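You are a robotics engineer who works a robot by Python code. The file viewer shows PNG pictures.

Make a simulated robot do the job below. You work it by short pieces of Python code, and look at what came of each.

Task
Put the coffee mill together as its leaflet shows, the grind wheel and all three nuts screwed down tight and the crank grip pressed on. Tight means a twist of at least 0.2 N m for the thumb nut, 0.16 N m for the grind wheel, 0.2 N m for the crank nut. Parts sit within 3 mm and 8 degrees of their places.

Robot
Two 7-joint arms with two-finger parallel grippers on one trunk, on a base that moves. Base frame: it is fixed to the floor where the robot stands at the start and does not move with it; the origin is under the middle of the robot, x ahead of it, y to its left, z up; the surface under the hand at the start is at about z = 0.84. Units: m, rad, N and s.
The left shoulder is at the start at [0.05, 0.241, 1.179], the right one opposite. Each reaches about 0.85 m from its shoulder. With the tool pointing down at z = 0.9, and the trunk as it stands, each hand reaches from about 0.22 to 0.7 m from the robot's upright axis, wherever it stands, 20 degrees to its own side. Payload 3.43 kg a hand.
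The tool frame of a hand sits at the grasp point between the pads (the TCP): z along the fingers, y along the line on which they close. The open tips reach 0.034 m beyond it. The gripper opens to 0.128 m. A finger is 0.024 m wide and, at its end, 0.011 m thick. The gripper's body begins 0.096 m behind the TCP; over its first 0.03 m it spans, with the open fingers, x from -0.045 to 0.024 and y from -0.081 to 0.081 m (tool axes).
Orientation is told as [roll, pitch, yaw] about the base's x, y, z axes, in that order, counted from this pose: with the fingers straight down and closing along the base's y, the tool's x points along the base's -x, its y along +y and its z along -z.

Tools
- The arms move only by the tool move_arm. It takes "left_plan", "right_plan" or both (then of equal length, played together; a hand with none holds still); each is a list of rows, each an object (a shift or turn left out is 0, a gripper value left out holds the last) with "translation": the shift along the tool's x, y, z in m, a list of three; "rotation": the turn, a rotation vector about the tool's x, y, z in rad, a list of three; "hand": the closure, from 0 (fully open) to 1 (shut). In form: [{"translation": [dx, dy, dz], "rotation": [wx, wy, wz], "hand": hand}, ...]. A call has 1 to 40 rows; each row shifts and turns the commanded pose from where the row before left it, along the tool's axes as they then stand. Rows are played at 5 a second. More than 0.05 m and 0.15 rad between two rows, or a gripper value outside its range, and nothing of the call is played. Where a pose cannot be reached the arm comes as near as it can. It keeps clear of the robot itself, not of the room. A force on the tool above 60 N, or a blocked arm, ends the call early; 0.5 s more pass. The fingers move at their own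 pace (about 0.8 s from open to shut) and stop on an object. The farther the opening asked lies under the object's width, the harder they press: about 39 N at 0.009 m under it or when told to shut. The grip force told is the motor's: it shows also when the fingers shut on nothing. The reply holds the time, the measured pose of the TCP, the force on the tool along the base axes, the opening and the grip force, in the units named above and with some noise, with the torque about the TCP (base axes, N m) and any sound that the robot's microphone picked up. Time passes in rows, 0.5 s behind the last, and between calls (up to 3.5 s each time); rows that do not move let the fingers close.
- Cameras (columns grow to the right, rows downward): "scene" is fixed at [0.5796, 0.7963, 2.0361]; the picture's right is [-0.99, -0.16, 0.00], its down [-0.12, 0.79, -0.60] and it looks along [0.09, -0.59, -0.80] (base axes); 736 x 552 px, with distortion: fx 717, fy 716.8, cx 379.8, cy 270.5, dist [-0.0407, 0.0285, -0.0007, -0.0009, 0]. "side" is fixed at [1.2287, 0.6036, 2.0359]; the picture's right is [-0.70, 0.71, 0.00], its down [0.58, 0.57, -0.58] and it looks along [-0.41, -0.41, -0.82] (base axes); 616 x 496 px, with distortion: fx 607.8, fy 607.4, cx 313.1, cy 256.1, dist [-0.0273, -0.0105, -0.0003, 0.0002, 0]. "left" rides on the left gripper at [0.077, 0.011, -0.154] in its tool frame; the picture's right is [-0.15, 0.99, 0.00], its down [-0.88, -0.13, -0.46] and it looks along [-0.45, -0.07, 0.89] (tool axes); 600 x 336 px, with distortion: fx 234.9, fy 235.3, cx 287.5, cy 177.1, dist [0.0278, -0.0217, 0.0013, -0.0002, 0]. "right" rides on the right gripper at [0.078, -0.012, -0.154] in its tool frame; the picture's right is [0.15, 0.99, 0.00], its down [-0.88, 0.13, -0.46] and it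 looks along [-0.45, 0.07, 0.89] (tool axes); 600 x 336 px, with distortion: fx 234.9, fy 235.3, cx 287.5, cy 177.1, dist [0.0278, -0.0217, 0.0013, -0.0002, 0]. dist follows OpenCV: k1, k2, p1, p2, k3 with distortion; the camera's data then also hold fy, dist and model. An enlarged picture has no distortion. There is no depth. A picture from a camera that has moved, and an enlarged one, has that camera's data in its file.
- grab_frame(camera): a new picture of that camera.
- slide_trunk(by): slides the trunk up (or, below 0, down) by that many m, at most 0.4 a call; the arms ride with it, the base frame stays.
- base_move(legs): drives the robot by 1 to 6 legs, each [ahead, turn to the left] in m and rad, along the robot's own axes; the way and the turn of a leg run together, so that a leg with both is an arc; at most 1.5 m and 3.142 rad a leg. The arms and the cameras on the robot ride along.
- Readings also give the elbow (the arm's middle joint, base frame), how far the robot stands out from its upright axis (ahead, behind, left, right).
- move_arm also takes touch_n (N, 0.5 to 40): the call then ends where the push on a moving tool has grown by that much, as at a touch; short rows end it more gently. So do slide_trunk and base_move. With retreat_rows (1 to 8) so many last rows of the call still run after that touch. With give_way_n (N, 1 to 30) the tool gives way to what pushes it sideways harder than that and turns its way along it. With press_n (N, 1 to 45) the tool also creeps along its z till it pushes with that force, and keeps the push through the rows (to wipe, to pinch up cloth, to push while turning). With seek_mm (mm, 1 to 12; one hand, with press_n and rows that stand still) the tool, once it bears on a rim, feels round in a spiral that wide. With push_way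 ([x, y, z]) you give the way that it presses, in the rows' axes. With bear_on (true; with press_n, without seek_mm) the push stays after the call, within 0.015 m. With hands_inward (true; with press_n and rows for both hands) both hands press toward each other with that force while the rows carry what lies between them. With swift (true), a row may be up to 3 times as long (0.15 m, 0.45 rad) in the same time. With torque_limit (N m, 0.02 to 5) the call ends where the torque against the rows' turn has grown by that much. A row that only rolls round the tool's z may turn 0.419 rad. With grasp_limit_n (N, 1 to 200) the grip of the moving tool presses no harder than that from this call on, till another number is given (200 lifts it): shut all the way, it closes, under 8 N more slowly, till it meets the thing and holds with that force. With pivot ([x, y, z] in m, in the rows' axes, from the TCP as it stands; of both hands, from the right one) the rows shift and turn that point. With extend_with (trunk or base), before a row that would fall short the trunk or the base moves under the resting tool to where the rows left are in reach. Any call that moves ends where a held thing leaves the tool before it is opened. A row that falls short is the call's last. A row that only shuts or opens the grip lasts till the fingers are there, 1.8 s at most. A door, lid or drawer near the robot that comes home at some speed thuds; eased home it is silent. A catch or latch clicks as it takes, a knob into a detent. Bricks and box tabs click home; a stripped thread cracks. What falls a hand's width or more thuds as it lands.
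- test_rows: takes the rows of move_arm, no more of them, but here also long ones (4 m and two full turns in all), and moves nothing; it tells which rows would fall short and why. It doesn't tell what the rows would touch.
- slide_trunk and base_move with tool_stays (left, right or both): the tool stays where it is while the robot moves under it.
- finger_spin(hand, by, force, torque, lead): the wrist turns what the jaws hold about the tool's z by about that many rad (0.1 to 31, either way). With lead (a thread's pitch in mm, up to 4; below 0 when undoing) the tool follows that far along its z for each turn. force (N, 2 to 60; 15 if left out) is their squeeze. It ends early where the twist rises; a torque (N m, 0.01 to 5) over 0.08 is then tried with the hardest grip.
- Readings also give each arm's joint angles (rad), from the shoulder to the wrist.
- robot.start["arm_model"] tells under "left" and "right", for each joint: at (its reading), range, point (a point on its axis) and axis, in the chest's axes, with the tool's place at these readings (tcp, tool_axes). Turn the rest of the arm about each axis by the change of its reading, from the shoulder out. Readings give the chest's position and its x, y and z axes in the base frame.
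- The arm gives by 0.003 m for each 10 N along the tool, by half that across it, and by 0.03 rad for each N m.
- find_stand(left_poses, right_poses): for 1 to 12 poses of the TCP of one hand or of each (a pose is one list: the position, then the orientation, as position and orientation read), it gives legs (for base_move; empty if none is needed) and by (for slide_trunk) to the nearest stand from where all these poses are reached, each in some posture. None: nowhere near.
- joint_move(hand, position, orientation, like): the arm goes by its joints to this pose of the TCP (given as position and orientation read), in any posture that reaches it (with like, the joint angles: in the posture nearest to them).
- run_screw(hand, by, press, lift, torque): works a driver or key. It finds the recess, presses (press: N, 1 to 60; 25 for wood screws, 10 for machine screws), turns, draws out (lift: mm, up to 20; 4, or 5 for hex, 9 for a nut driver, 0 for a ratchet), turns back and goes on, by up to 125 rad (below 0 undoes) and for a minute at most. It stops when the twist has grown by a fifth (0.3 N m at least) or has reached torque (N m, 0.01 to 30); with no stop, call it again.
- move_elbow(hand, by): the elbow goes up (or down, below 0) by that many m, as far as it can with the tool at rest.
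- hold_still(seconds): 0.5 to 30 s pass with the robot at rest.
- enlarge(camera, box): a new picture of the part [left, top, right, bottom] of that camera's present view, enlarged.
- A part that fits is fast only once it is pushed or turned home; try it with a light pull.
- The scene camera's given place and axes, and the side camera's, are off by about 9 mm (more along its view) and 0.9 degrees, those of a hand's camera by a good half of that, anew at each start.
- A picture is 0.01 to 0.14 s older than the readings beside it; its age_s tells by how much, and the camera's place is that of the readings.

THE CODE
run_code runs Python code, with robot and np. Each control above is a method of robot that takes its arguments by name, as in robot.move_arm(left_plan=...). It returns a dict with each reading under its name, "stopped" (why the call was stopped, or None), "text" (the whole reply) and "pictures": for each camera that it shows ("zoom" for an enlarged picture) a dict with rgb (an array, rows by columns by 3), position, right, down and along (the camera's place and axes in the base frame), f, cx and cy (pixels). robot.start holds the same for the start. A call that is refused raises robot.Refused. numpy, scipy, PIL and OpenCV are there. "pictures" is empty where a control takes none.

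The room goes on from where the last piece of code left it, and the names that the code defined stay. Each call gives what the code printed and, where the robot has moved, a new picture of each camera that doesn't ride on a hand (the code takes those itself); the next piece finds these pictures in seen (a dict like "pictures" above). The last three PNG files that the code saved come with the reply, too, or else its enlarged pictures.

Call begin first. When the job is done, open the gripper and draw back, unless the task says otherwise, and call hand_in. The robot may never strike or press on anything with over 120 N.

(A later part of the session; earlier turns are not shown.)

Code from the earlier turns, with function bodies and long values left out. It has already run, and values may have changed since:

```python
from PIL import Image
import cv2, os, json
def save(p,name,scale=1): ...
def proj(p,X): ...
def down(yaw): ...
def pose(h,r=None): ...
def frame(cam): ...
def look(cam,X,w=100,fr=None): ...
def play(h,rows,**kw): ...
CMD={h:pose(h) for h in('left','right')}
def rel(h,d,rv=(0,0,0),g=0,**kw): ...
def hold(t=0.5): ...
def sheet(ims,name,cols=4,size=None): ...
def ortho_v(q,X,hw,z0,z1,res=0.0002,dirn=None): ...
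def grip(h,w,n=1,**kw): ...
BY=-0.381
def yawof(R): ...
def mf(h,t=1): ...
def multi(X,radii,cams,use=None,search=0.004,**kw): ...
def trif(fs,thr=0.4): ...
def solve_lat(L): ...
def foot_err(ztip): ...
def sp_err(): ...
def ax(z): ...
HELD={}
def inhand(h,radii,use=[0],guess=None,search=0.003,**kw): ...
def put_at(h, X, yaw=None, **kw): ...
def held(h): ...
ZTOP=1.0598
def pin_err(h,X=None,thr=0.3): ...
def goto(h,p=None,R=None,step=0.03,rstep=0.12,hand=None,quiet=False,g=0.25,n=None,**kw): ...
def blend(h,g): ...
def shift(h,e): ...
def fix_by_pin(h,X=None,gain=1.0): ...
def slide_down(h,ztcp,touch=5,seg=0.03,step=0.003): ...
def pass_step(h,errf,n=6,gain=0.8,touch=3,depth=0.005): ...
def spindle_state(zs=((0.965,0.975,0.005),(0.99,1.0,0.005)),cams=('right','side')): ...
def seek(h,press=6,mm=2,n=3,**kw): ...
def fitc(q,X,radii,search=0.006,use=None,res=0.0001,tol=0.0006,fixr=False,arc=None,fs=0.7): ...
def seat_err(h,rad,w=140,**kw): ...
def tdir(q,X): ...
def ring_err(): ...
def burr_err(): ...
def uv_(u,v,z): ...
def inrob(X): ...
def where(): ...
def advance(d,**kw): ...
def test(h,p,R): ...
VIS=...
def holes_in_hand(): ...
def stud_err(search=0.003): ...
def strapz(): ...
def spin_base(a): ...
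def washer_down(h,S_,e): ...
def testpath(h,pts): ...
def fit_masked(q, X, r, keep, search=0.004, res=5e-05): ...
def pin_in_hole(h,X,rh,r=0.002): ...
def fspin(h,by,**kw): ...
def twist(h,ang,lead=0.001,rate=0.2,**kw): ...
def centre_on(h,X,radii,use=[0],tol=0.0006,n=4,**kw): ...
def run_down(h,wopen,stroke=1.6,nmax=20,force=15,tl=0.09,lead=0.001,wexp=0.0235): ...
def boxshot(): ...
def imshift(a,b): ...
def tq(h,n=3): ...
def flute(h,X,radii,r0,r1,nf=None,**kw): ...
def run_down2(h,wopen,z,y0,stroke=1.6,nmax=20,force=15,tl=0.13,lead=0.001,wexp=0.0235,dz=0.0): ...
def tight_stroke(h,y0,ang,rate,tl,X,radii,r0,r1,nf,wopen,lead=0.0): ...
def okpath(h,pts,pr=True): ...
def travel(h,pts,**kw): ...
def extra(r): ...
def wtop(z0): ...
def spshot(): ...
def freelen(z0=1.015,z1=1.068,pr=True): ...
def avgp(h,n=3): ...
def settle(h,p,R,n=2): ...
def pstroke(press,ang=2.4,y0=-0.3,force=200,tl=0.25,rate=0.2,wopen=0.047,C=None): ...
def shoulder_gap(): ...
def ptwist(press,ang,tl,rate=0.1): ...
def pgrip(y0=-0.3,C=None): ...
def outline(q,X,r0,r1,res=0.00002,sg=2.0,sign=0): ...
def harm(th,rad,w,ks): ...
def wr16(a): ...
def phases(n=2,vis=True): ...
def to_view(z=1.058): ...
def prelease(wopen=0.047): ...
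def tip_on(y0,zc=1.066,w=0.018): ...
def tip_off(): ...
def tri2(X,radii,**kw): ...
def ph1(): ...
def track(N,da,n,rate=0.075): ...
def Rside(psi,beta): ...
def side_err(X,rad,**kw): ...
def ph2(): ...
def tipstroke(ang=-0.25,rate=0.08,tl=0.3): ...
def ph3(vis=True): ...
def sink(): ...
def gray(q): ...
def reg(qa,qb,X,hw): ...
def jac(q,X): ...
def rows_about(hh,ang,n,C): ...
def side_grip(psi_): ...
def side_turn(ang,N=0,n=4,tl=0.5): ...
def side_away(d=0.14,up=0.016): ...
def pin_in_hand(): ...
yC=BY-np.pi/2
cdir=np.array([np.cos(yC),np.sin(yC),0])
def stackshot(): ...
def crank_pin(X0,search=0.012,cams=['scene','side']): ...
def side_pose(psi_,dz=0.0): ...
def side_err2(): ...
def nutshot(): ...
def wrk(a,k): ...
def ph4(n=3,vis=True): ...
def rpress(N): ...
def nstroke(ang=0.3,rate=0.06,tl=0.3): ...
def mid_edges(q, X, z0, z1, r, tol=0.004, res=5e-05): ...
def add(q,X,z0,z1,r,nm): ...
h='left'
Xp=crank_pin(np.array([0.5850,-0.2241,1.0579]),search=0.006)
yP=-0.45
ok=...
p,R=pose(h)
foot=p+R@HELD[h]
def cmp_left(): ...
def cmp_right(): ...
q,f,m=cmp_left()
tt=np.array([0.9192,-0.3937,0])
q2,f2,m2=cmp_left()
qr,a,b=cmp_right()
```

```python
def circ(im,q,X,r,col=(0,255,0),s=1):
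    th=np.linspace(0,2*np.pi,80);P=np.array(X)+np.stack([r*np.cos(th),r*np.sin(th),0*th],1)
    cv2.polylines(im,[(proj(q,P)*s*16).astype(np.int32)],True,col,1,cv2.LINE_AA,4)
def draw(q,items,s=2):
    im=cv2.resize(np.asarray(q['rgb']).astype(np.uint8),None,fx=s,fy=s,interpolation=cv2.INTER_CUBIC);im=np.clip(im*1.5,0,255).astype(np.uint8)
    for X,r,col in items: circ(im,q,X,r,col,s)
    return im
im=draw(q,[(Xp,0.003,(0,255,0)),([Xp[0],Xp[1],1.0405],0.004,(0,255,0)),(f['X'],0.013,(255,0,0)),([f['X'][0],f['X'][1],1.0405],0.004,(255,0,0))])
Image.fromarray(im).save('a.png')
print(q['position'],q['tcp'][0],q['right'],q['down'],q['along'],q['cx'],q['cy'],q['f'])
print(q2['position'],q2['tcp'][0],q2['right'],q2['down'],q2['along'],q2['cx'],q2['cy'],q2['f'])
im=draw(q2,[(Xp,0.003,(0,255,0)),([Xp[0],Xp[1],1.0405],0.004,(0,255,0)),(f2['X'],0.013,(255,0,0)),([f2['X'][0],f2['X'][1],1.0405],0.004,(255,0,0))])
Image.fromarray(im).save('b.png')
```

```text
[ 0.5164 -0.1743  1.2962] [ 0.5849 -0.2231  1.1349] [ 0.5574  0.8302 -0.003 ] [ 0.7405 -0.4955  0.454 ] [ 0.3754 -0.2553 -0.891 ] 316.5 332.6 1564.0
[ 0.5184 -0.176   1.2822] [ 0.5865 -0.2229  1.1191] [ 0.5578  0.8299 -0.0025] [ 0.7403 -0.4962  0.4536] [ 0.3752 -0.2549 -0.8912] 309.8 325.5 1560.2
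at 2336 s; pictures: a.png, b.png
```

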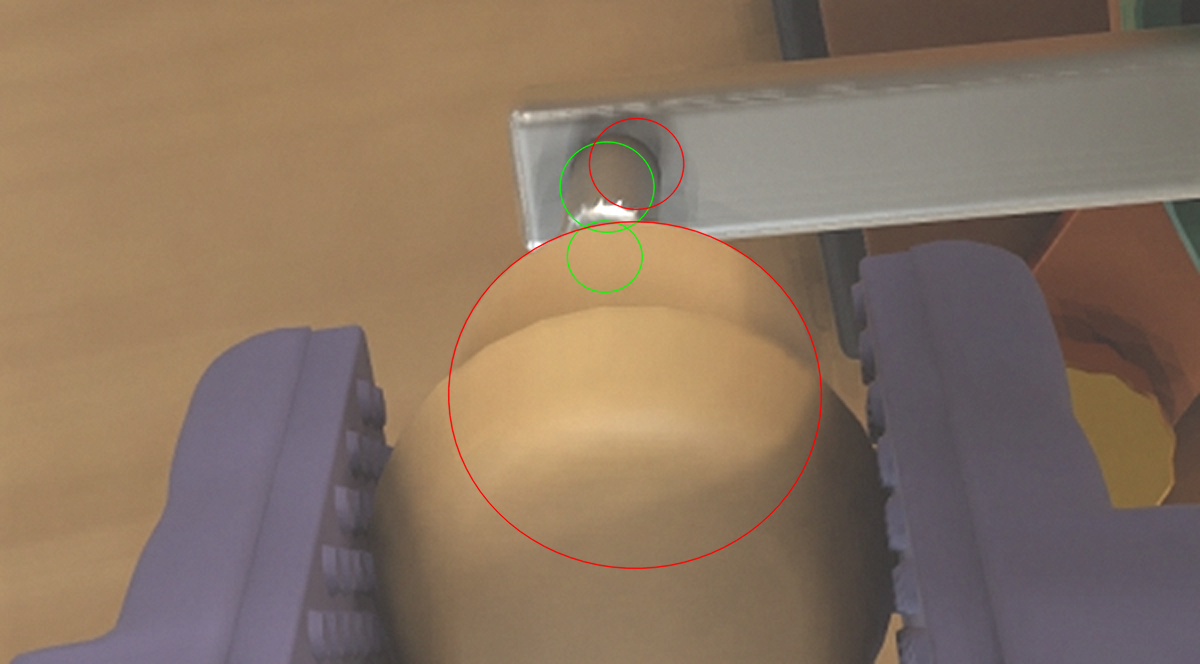

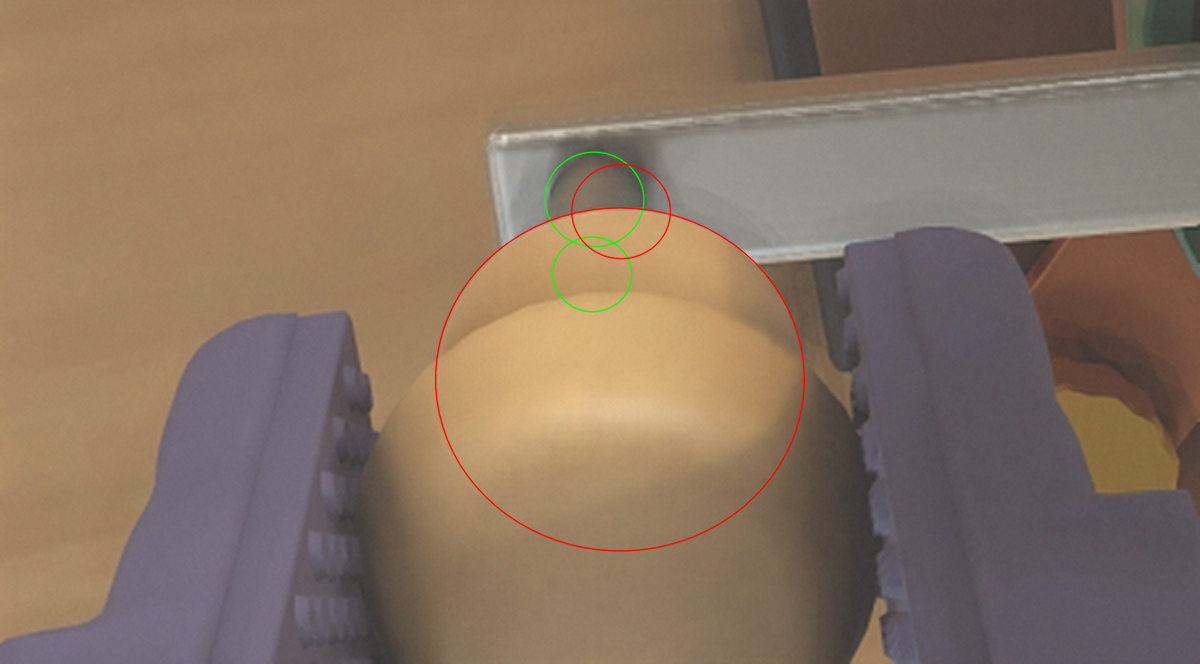

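```python
rin=np.array([0.3937,0.9192,0])
goto(h,CMD[h][0]-0.0008*tt-0.0019*rin+np.array([0,0,-0.002]),g=0);hold()
q2,f2,m2=cmp_left()
im=draw(q2,[([Xp[0],Xp[1],1.0405],0.004,(0,255,0)),(f2['X'],0.013,(255,0,0)),([f2['X'][0],f2['X'][1],1.0405],0.004,(255,0,0))])
Image.fromarray(im).save('a.png')
goto(h,CMD[h][0]+np.array([0,0,-0.012]),g=0,step=0.006);hold()
qr,a,b=cmp_right();Image.fromarray(ortho_v(qr,Xp,0.025,1.025,1.10,0.000125)).save('c.png')
q3,f3,m3=cmp_left()
qs=look('scene',Xp,40);save(qs,'b.png');print(avgp(h))
```

```text
left at [ 0.5845 -0.2241  1.1152] err [-0.1  1.1 -1.8] rot [-0.     0.002  0.   ] F [-0.8, 0.0, -0.4] w 0.0314 g 35.5   
foot fit [ 0.5847 -0.2248  1.0736] 1.0 rel pin [-0.3105 -0.8595 15.5996]  pin lat -3.400000000000004 0.003800000000000002 [-0.5556 -0.8315  0.    ] 0.004275078135850887  stem lat 0.8871798725376503
left at [ 0.5848 -0.2254  1.1035] err [ 0.2 -0.2 -1.5] rot [-0.     0.002  0.   ] F [-0.1, -0.2, 0.5] w 0.0314 g 35.8   
right: pin -0.10000000000002368 0.004000000000000003  stem -0.050000000000023984 0.013949999999999988 0.05824984638686407 [ 0.9192 -0.3937  0.    ]
foot fit [ 0.5841 -0.2255  1.0623] 1.0 rel pin [-0.833  -1.5434  4.2996]  pin lat -3.400000000000004 0.0031500000000000005 [-0.5466 -0.8374  0.    ] 0.0035230553981973503  stem lat 1.7477791543174301
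[ 0.5847 -0.2254  1.104 ]
at 2340 s; pictures: scene, side, a.png, c.png, b.png
```

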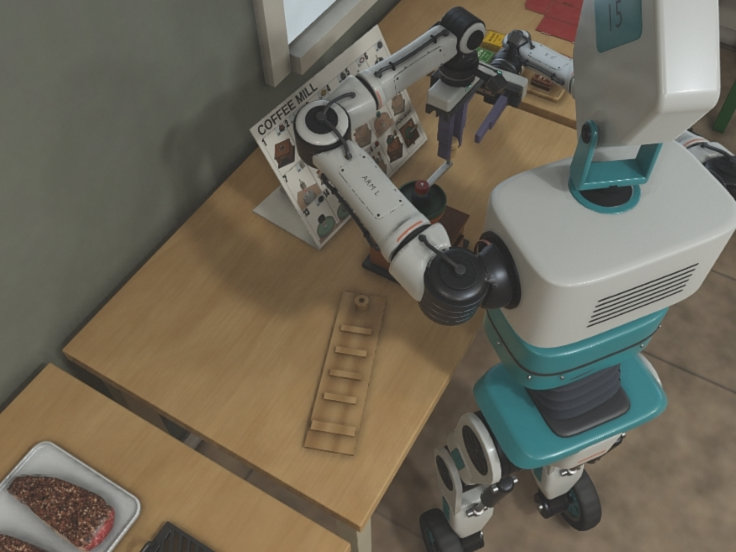

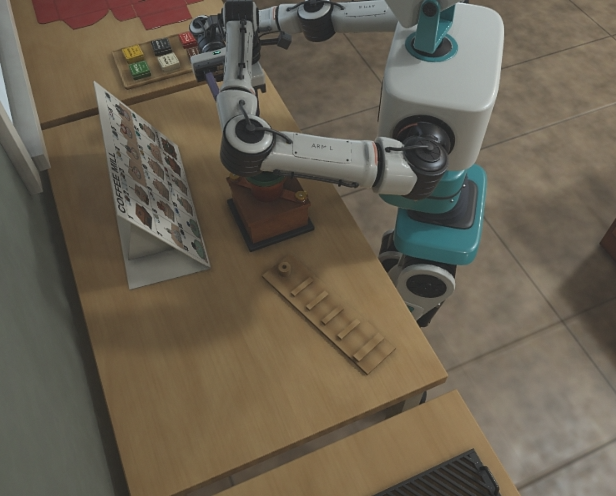

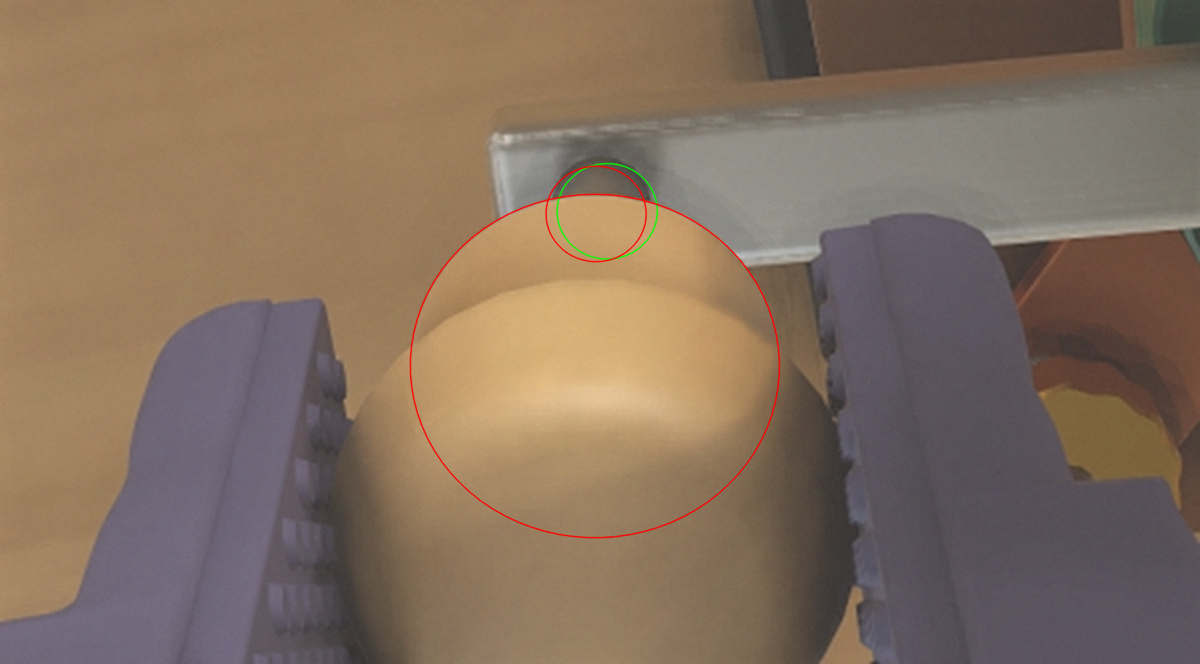

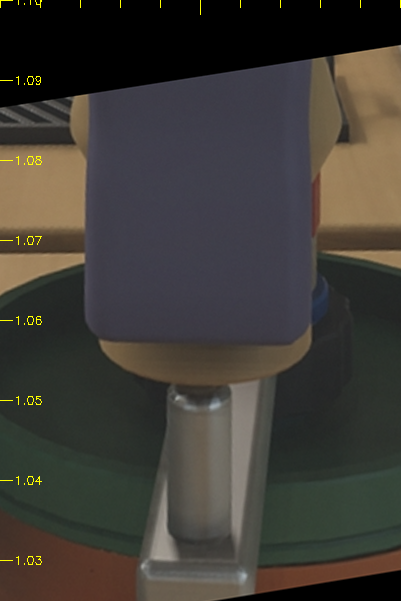

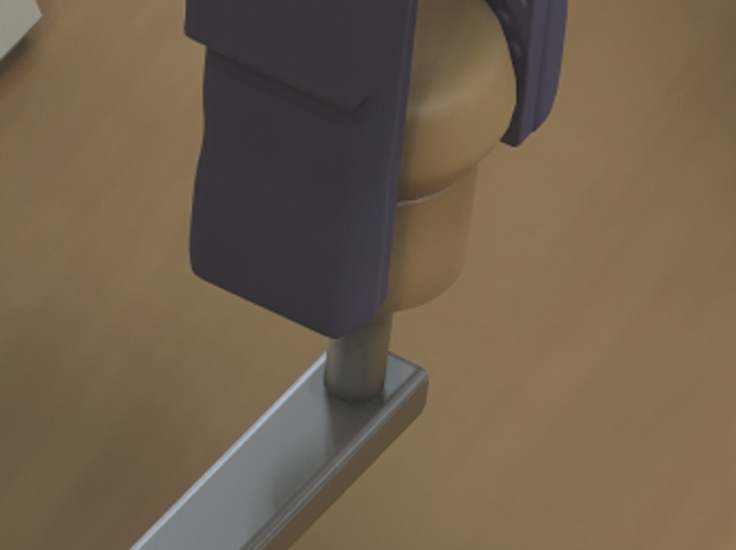

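```python
goto(h,CMD[h][0]+0.0005*rin,g=0,quiet=True);F0=mf(h)
pA=CMD[h][0].copy()
r=goto(h,[pA[0],pA[1],1.0405+0.0416-0.001],step=0.002,touch_n=4,g=0)
print(r['text'][-600:])
mf(h);print('foot z',avgp(h)[2]-0.0416,CMD[h][0])
qr=look('right',Xp,100);Image.fromarray(ortho_v(qr,Xp,0.025,1.025,1.10,0.000125)).save('c.png')
qs=look('scene',Xp,60);save(qs,'b.png')
```

```text
left mean F [-0.06, -0.02, -0.29] T [-0.03, -0.01, -0.04] []
left at [ 0.5846 -0.225   1.0809] err [-0.2 -0.3 -0.2] rot [-0.     0.002  0.   ] F [-0.7, -0.5, 0.3] w 0.0314 g 35.9   
592]
right_orientation: [0.012, 1.433, -1.948]
right_contact_force: [0.3, 0.1, 0.5]
right_torque: [-0.01, 0.01, -0.01]
right_width: 0.0561
right_finger_force: 0.1
right_joint angles: [1.372, 0.08, -1.712, 0.223, -0.161, 2.014, -1.897]
right_elbow: [0.2969, -0.3054, 1.156]
left joints allow a turn about the tool's z of: [4.887, -1.047]
trunk travel left (down, up): [-0.393, 0.008]
robot x, y, heading: [0.322, 0.127, -1.038]
stands out: [0.699, 0.28, 0.384, 0.302]
chest position: [0.3232, 0.1271, 1.2227]
chest axes: [[0.5141, -0.8577, 0.0], [0.8577, 0.5141, 0.0], [0.0, 0.0, 1.0]]
stops so far: 1
left mean F [0.13, -0.2, 0.74] T [-0.01, 0.06, 0.02] []
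foot z 1.0393 [ 0.5848 -0.2247  1.0811]
at 2346 s; pictures: scene, side, c.png, b.png
```

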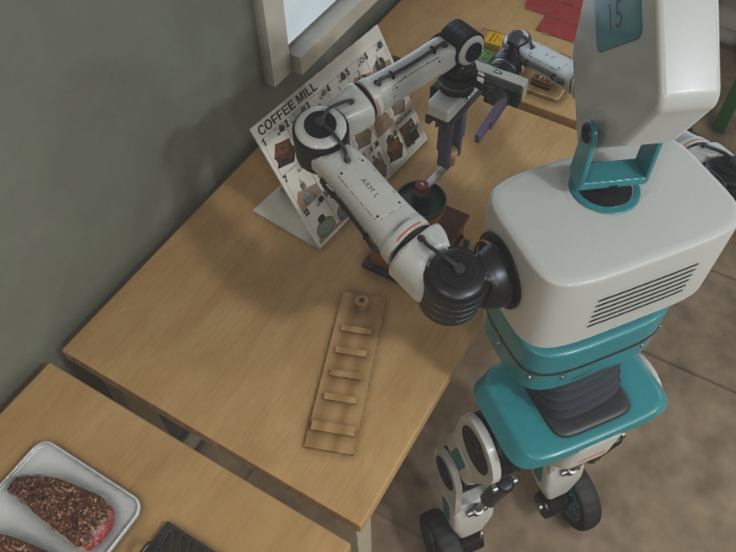

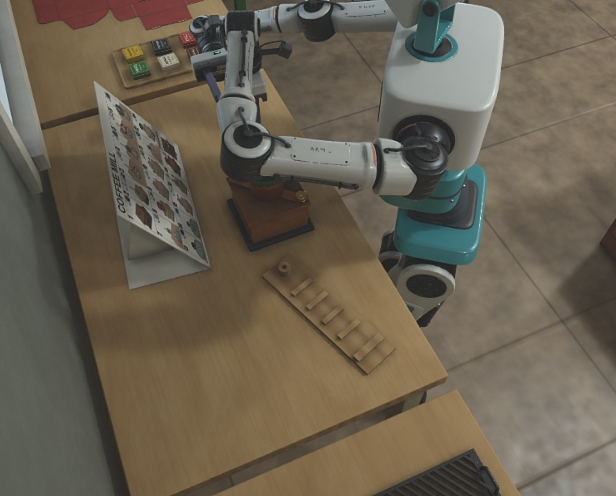

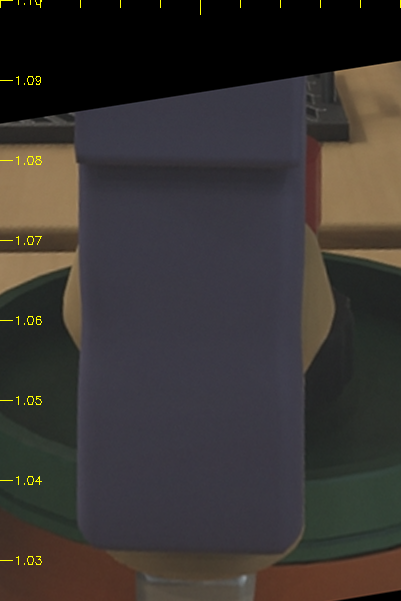

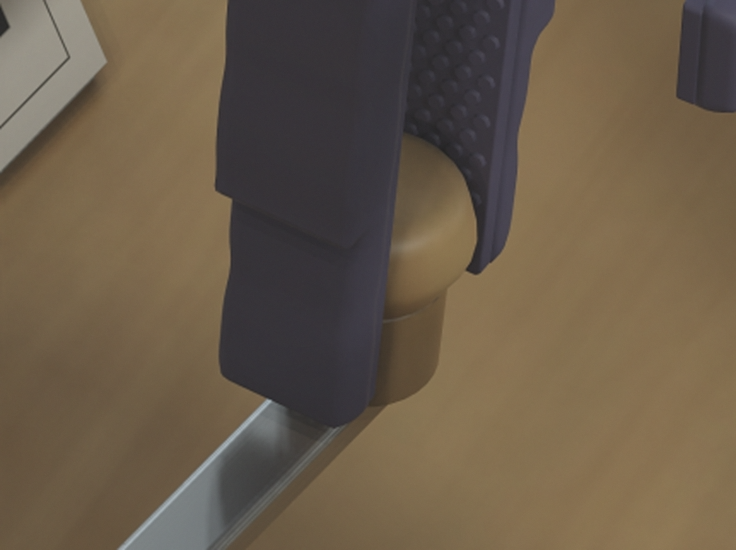

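```python
ims=[];ims2=[]
for i in range(8):
    r=rel(h,[0,0,-0.001],quiet=True);e1=extra(r)
    r=hold(1);F=np.array(r['left_mean force'])
    print(i,'cmd',round(CMD[h][0][2]-0.0416,4),'meas',round(pose(h)[0][2]-0.0416,4),'F',F,'T',r['left_torque'],e1,extra(r))
    qr=look('right',Xp+np.array([0,0,-0.015]),100);ims.append(ortho_v(qr,Xp,0.018,1.012,1.05,0.000125))
    if F[2]>9: break
sheet(ims,'c.png',cols=4)
qs=look('scene',Xp,120);save(qs,'b.png')
```

```text
0 cmd 1.0385 meas 1.039 F [ 0.03 -0.03  2.73] T [0.18, -0.08, -0.07] [] ['heard: snap']
1 cmd 1.0375 meas 1.0389 F [ 0.   -0.89  4.63] T [0.17, -0.12, 0.02] [] []
2 cmd 1.0365 meas 1.0397 F [ 0.05 -1.25  6.54] T [0.23, -0.13, -0.05] [] []
left at [ 0.584  -0.2248  1.0811] err [-0.8 -0.1  4. ] rot [ 0.006 -0.002 -0.003] F [0.1, -1.7, 7.4] w 0.0318 g 35.1   
3 cmd 1.0355 meas 1.0394 F [ 0.   -1.32  7.94] T [0.21, -0.13, -0.02] [] []
left at [ 0.5839 -0.2247  1.081 ] err [-0.9  0.   4.9] rot [ 0.006 -0.002 -0.003] F [0.3, -1.9, 7.9] w 0.0316 g 35.8   
4 cmd 1.0345 meas 1.0394 F [-0.06 -1.17  8.  ] T [0.23, -0.12, -0.04] [] []
left at [ 0.5844 -0.2252  1.0799] err [-0.4 -0.5  4.8] rot [ 0.006 -0.    -0.001] F [-0.3, -0.2, 8.9] w 0.0314 g 35.2   
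5 cmd 1.0335 meas 1.0382 F [-0.22 -0.72  9.6 ] T [0.22, -0.05, 0.0] [] []
at 2354 s; pictures: scene, side, c.png, b.png
```

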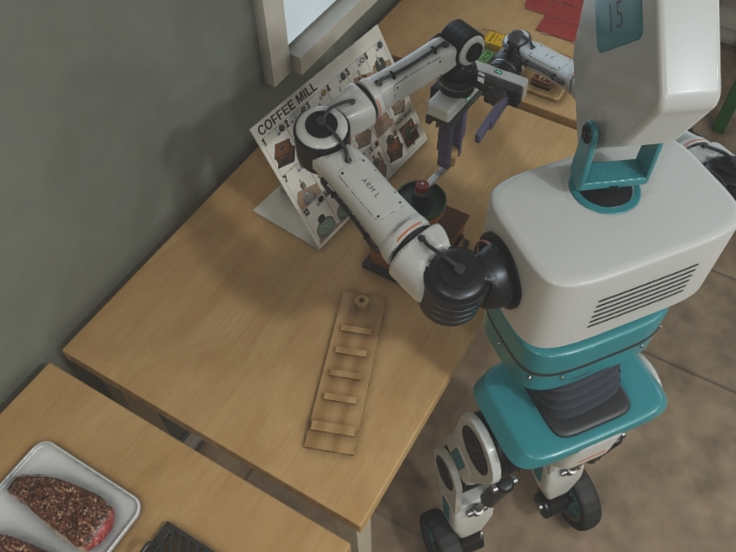

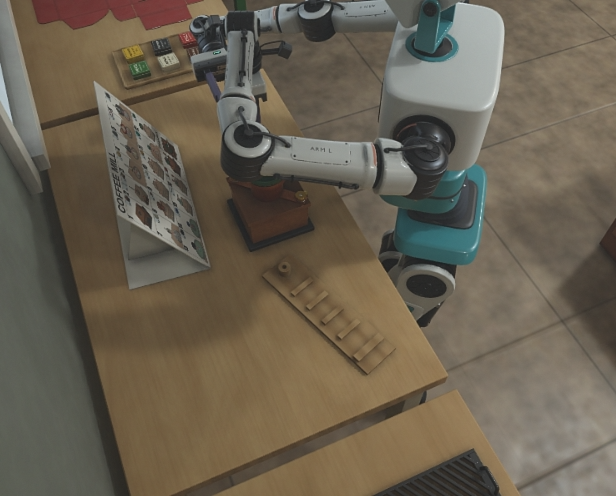

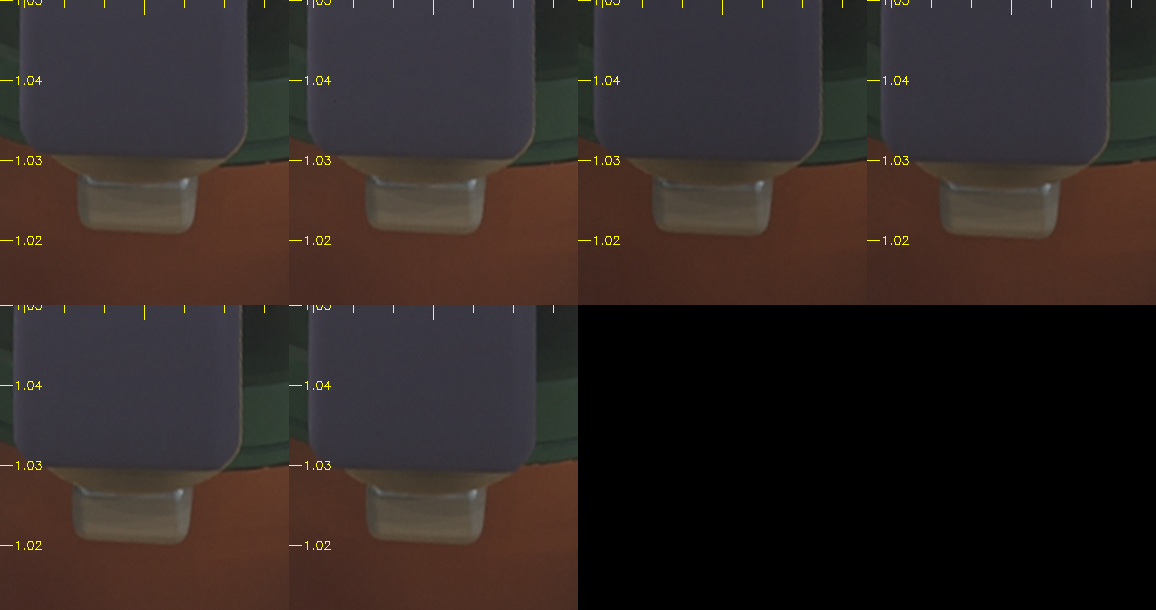

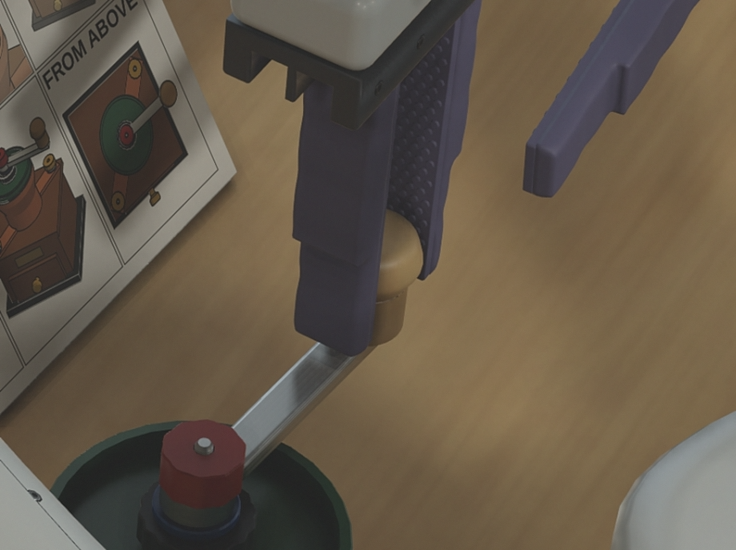

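```python
ims=[]
rel(h,[0,0,0.004],quiet=True,step=0.002)
for i in range(9):
    r=rel(h,[0,0,0.001],quiet=True);e1=extra(r)
    r=hold(1);F=np.array(r['left_mean force'])
    print(i,'cmd',round(CMD[h][0][2]-0.0416,4),'meas',round(pose(h)[0][2]-0.0416,4),'F',F,'T',r['left_torque'],e1,extra(r))
    qr=look('right',Xp+np.array([0,0,-0.015]),100);ims.append(ortho_v(qr,Xp,0.018,1.012,1.05,0.000125))
    if F[2]<-1.8: break
sheet(ims,'c.png',cols=5)
qs=look('scene',Xp,120);save(qs,'b.png')
```

```text
0 cmd 1.0385 meas 1.0388 F [ 0.08 -0.23  3.5 ] T [0.15, -0.07, -0.01] [] []
1 cmd 1.0395 meas 1.0396 F [ 0.06 -0.02  1.42] T [0.16, -0.09, 0.01] [] []
2 cmd 1.0405 meas 1.0401 F [ 1.05  2.15 -1.3 ] T [0.23, -0.04, 0.06] [] []
3 cmd 1.0415 meas 1.0395 F [ 1.34  2.71 -2.84] T [0.15, -0.06, -0.01] [] []
at 2361 s; pictures: scene, side, c.png, b.png
```

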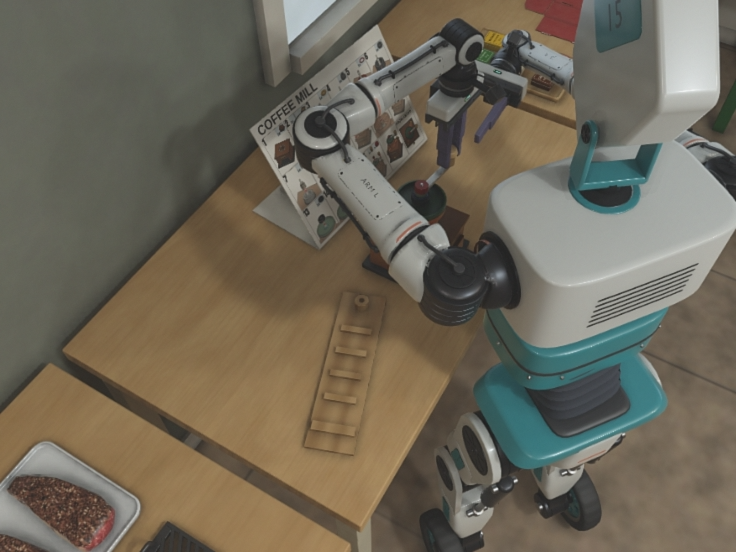

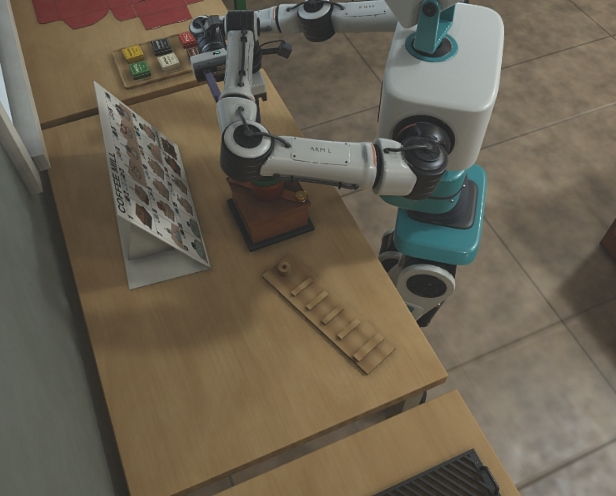

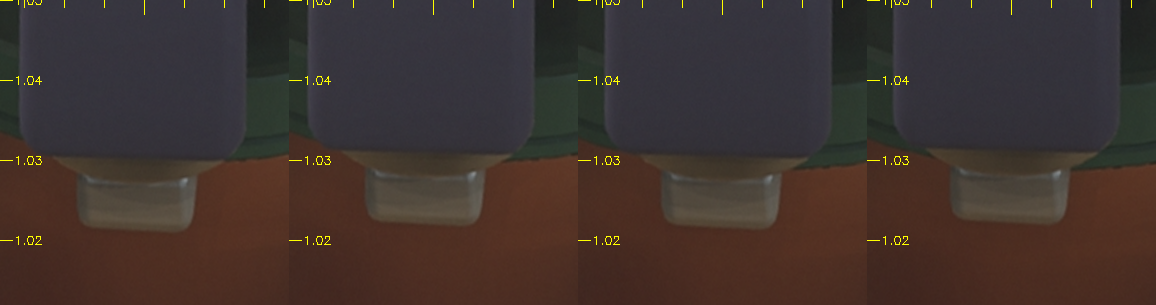

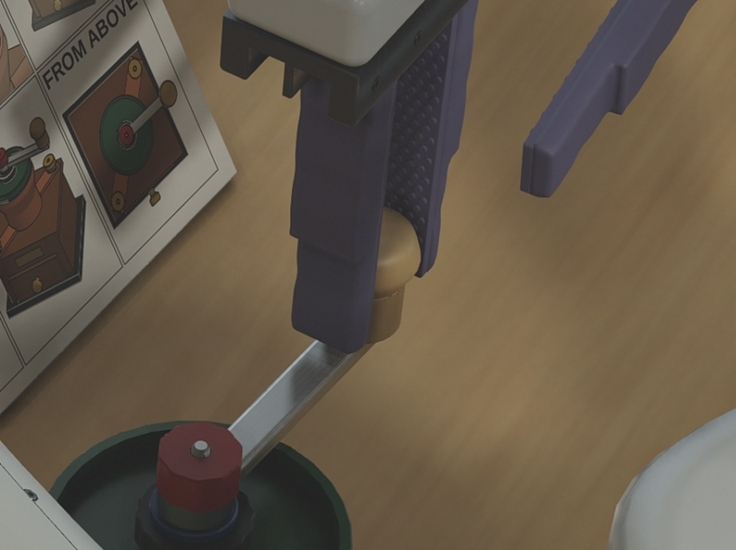

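```python
rel(h,[0,0,-0.0013],quiet=True);mf(h)
print(yC,BY,cdir)
C=np.array([0.6290,-0.1395,CMD[h][0][2]])
rows,end=rows_about(h,0.093,6,C)
r=play(h,rows);CMD[h]=end;print(r['stopped'],extra(r));mf(h);print(avgp(h))
VIS.clear()
fs=multi(np.array([0.6288,-0.1400,ZTOP]),[0.002],['scene','left'],search=0.005,tol=0.0005)
T=trif(fs,0.15);print(T)
sheet([k['vis'] for k in fs],'c.png',cols=2)
qs=look('scene',(Xp+ax(1.05))/2,140);save(qs,'b.png')
```

```text
left mean F [0.9, 2.03, -1.49] T [0.23, -0.09, 0.01] []
-1.9517963267948966 -0.381 [-0.3718 -0.9283  0.    ]
None []
left mean F [0.47, 0.81, -0.7] T [0.03, -0.03, -0.02] []
[ 0.5937 -0.2283  1.0809]
  scene [ 0.6287 -0.1406  1.0598] [2.04] 1.0
  left [ 0.6282 -0.1405  1.0598] [1.99] 0.97
  tri [ 0.6285 -0.1405  1.0597] [0.25 0.25]
[ 0.6285 -0.1405  1.0597]
at 2366 s; pictures: scene, side, c.png, b.png
```

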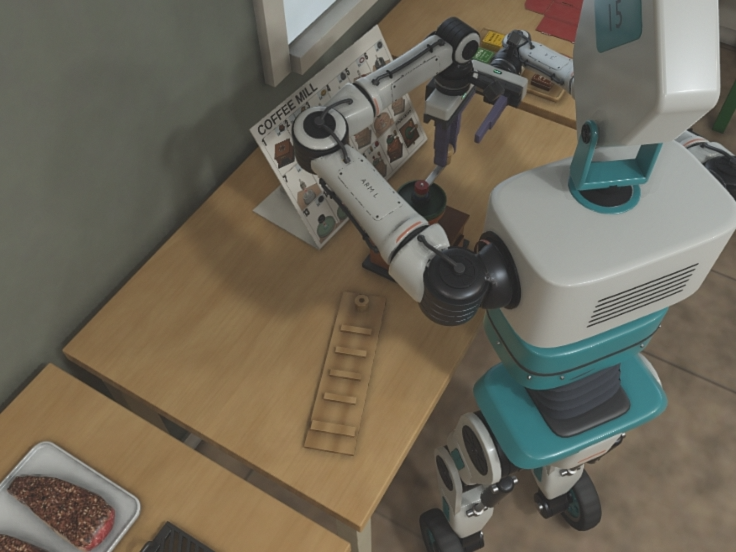

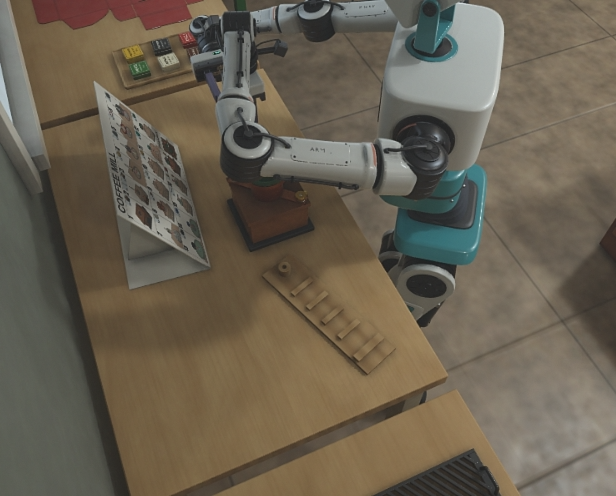

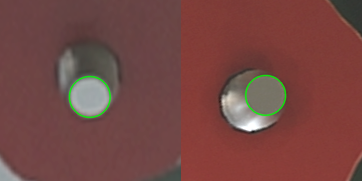

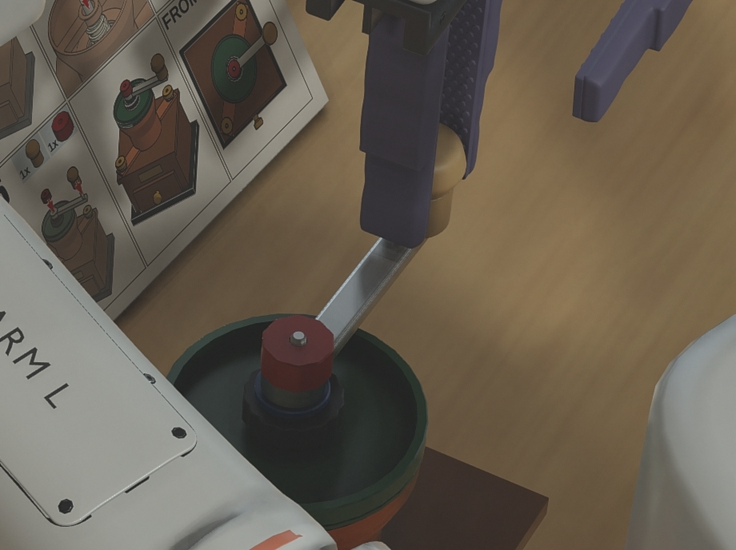

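```python
def tip(cams=['scene','left'],X=[0.6288,-0.1395,ZTOP]):
    fs=multi(np.array(X),[0.002],cams,search=0.005,tol=0.0005);T=trif(fs,0.15);print('   off box axis mm',np.round((T[:2]-[0.6297,-0.1373])*1000,1));return T
for i in range(3):
    rel(h,-0.001*cdir+np.array([0,0,0.0006]),quiet=True);F=mf(h);T=tip()
    if np.linalg.norm(F)>5 or T[1]>-0.1383: break
```

```text
left mean F [0.15, -0.46, -1.22] T [-0.09, 0.03, 0.04] []
  scene [ 0.6294 -0.1396  1.0598] [2.05] 1.0
  left [ 0.6291 -0.1397  1.0598] [2.01] 0.97
  tri [ 0.6293 -0.1397  1.0596] [0.1 0.1]
   off box axis mm [-0.4 -2.4]
left mean F [0.0, 0.06, -2.53] T [-0.18, 0.03, -0.02] []
  scene [ 0.6294 -0.1395  1.0598] [2.04] 1.0
  left [ 0.6291 -0.1388  1.0598] [2.] 0.97
  tri [ 0.6291 -0.139   1.0602] [0.24 0.24]
   off box axis mm [-0.6 -1.7]
left mean F [-0.51, -0.35, -2.62] T [-0.21, 0.12, 0.01] []
  scene [ 0.6301 -0.1388  1.0598] [2.05] 1.0
  left [ 0.6303 -0.1388  1.0598] [2.] 0.98
  tri [ 0.6301 -0.1388  1.0599] [0.07 0.07]
   off box axis mm [ 0.4 -1.5]
at 2371 s; pictures: scene, side, 4284_zoom.png, 4288_zoom.png, 4290_zoom.png
```

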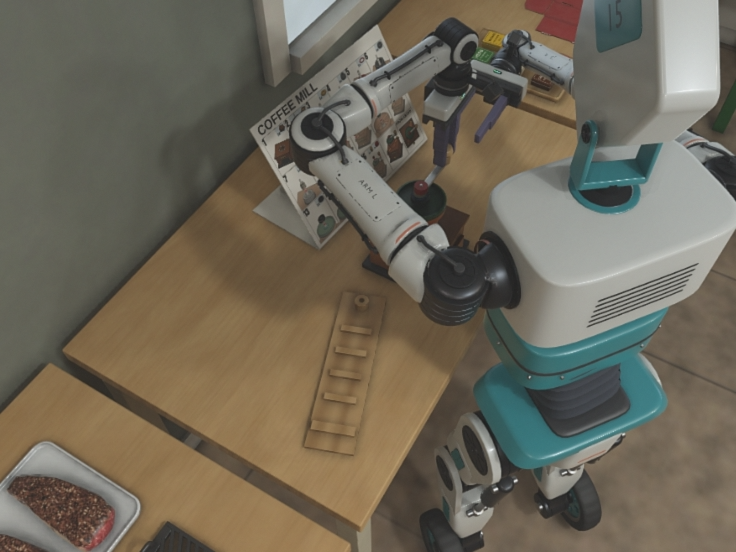

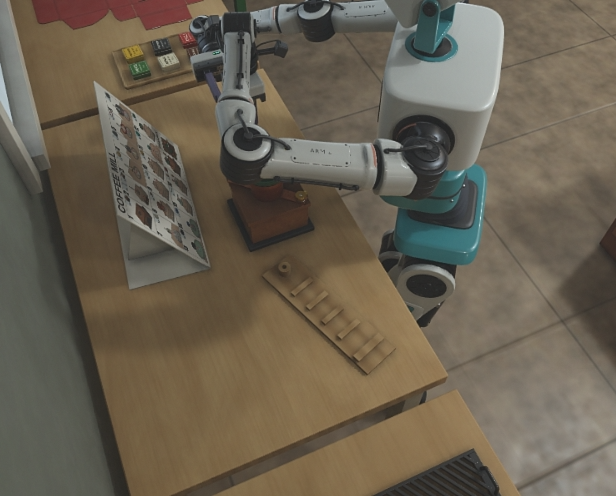

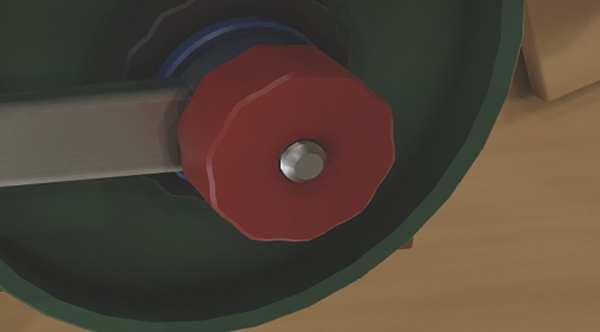

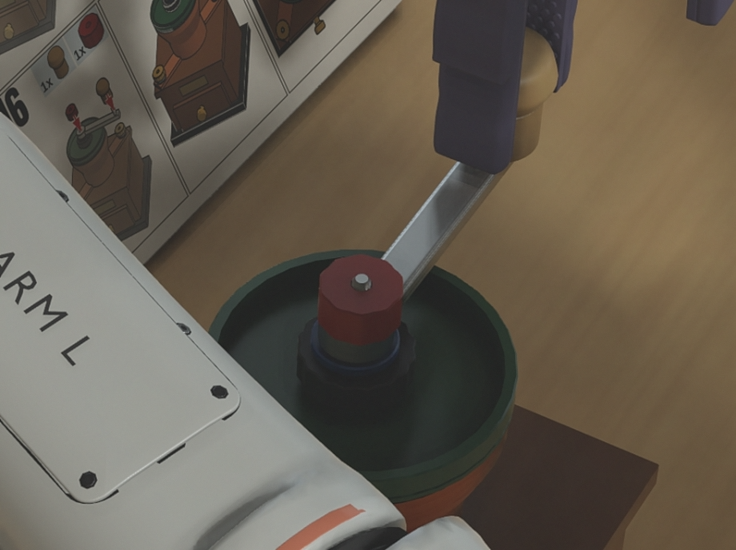

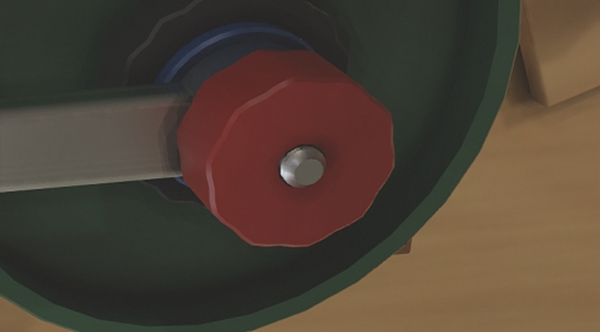

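```python
rel(h,-0.0008*cdir+np.array([-0.0003,0,0.0001]),quiet=True);F=mf(h);T=tip()
r=grip(h,0.0,grasp_limit_n=6);hold()
r=grip(h,0.036);hold();print(r['left_width'],extra(r));r=grip(h,0.048);hold();mf(h)
T=tip()
rel(h,[0,0,0.05],step=0.01);hold(1)
T=tip()
qs=look('scene',(Xp+ax(1.05))/2,140);save(qs,'b.png')
qr=look('right',(Xp+ax(1.05))/2,150);save(qr,'c.png')
ql=look('left',(Xp+ax(1.05))/2,220);save(ql,'a.png')
```

```text
left mean F [-0.29, -0.57, -2.76] T [-0.32, 0.11, -0.01] []
  scene [ 0.6298 -0.1383  1.0598] [2.06] 0.96
  left [ 0.6301 -0.1385  1.0598] [2.] 0.98
  tri [ 0.6299 -0.1385  1.0597] [0.17 0.17]
   off box axis mm [ 0.2 -1.2]
0.0361 []
left mean F [-0.02, 0.11, -0.09] T [-0.01, 0.02, 0.01] []
  scene [ 0.6286 -0.1413  1.0598] [2.04] 1.0
  left [ 0.6283 -0.142   1.0598] [2.01] 0.93
  tri [ 0.6286 -0.1418  1.0593] [0.02 0.02]
   off box axis mm [-1.1 -4.5]
left at [ 0.5951 -0.2242  1.1332] err [ 1.1  0.7 -0.5] rot [-0.002 -0.003 -0.003] F [1.6, 0.4, -1.3] w 0.0481 g 0.1   
  scene [ 0.6286 -0.1413  1.0598] [2.04] 1.0
  left [ 0.6287 -0.1413  1.0598] [2.01] 0.88
  tri [ 0.6286 -0.1413  1.0599] [0.06 0.06]
   off box axis mm [-1.1 -4. ]
at 2379 s; pictures: scene, side, b.png, c.png, a.png
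```

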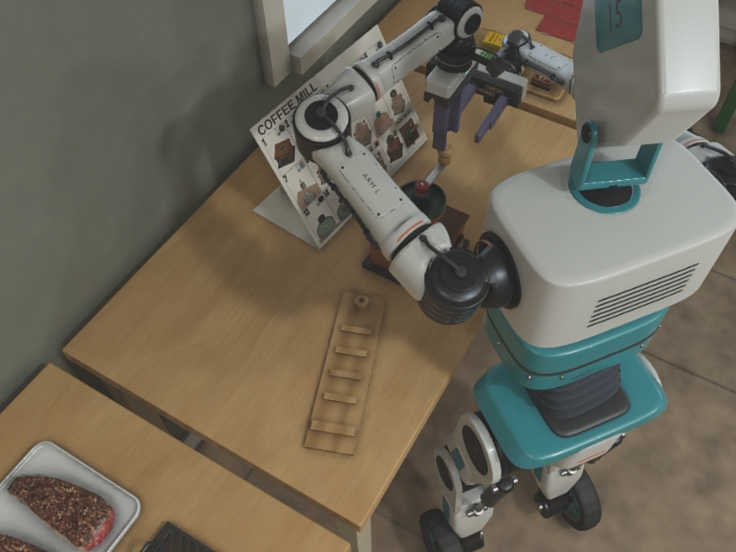

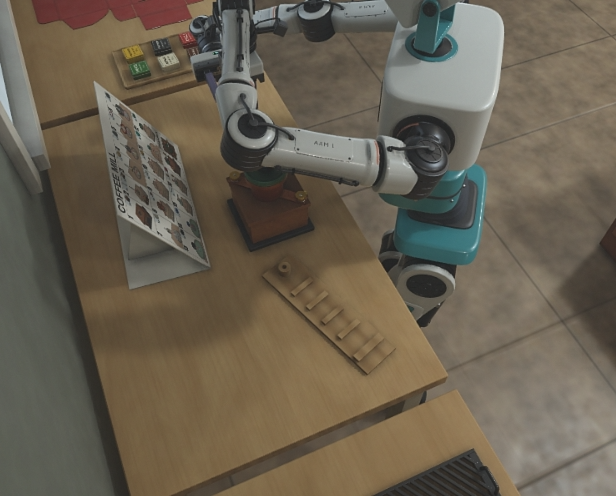

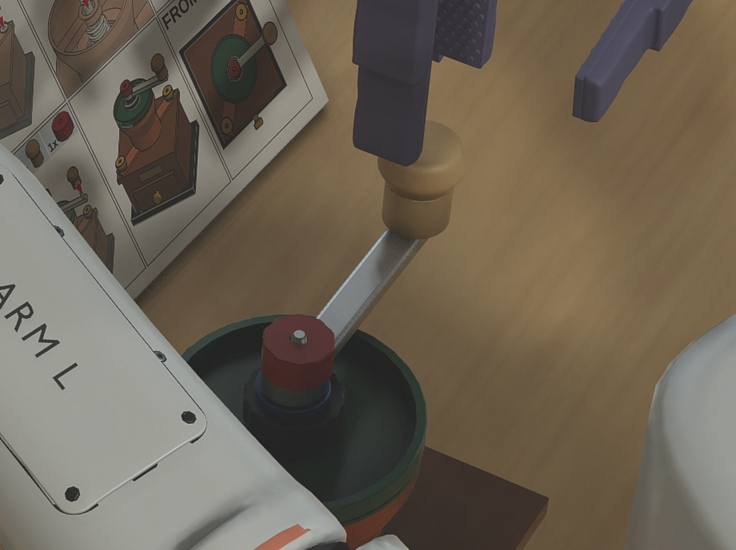

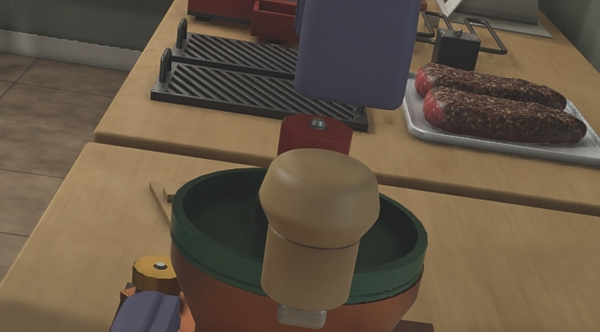

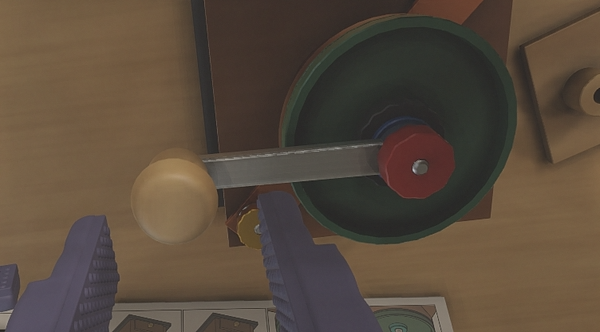

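```python
T0=np.array([0.6286,-0.1413,ZTOP])
yN=yC+np.pi/2
goto(h,[T0[0],T0[1],1.133],down(yN),g=0.3)
grip(h,0.036);hold()
goto(h,[T0[0],T0[1],1.081],down(yN),step=0.005,touch_n=3,g=0.3)
ql=look('left',T0,140);save(ql,'a.png')
qs=look('scene',T0,100);save(qs,'b.png')
qr=look('right',T0,100);save(qr,'c.png');mf(h)
```

```text
left at [ 0.6281 -0.1386  1.1332] err [-0.5  2.7  0.2] rot [-0.001 -0.002 -0.003] F [-0.1, 0.0, 0.8] w 0.0481 g 0.2   
left at [ 0.6283 -0.142   1.079 ] err [-0.3 -0.7 -2. ] rot [-0.003 -0.003 -0.003] F [-0.2, -0.4, -0.6] w 0.0352 g 0.0   
left mean F [0.16, -0.1, 0.01] T [0.03, 0.03, 0.01] []
at 2387 s; pictures: scene, side, a.png, b.png, c.png
```

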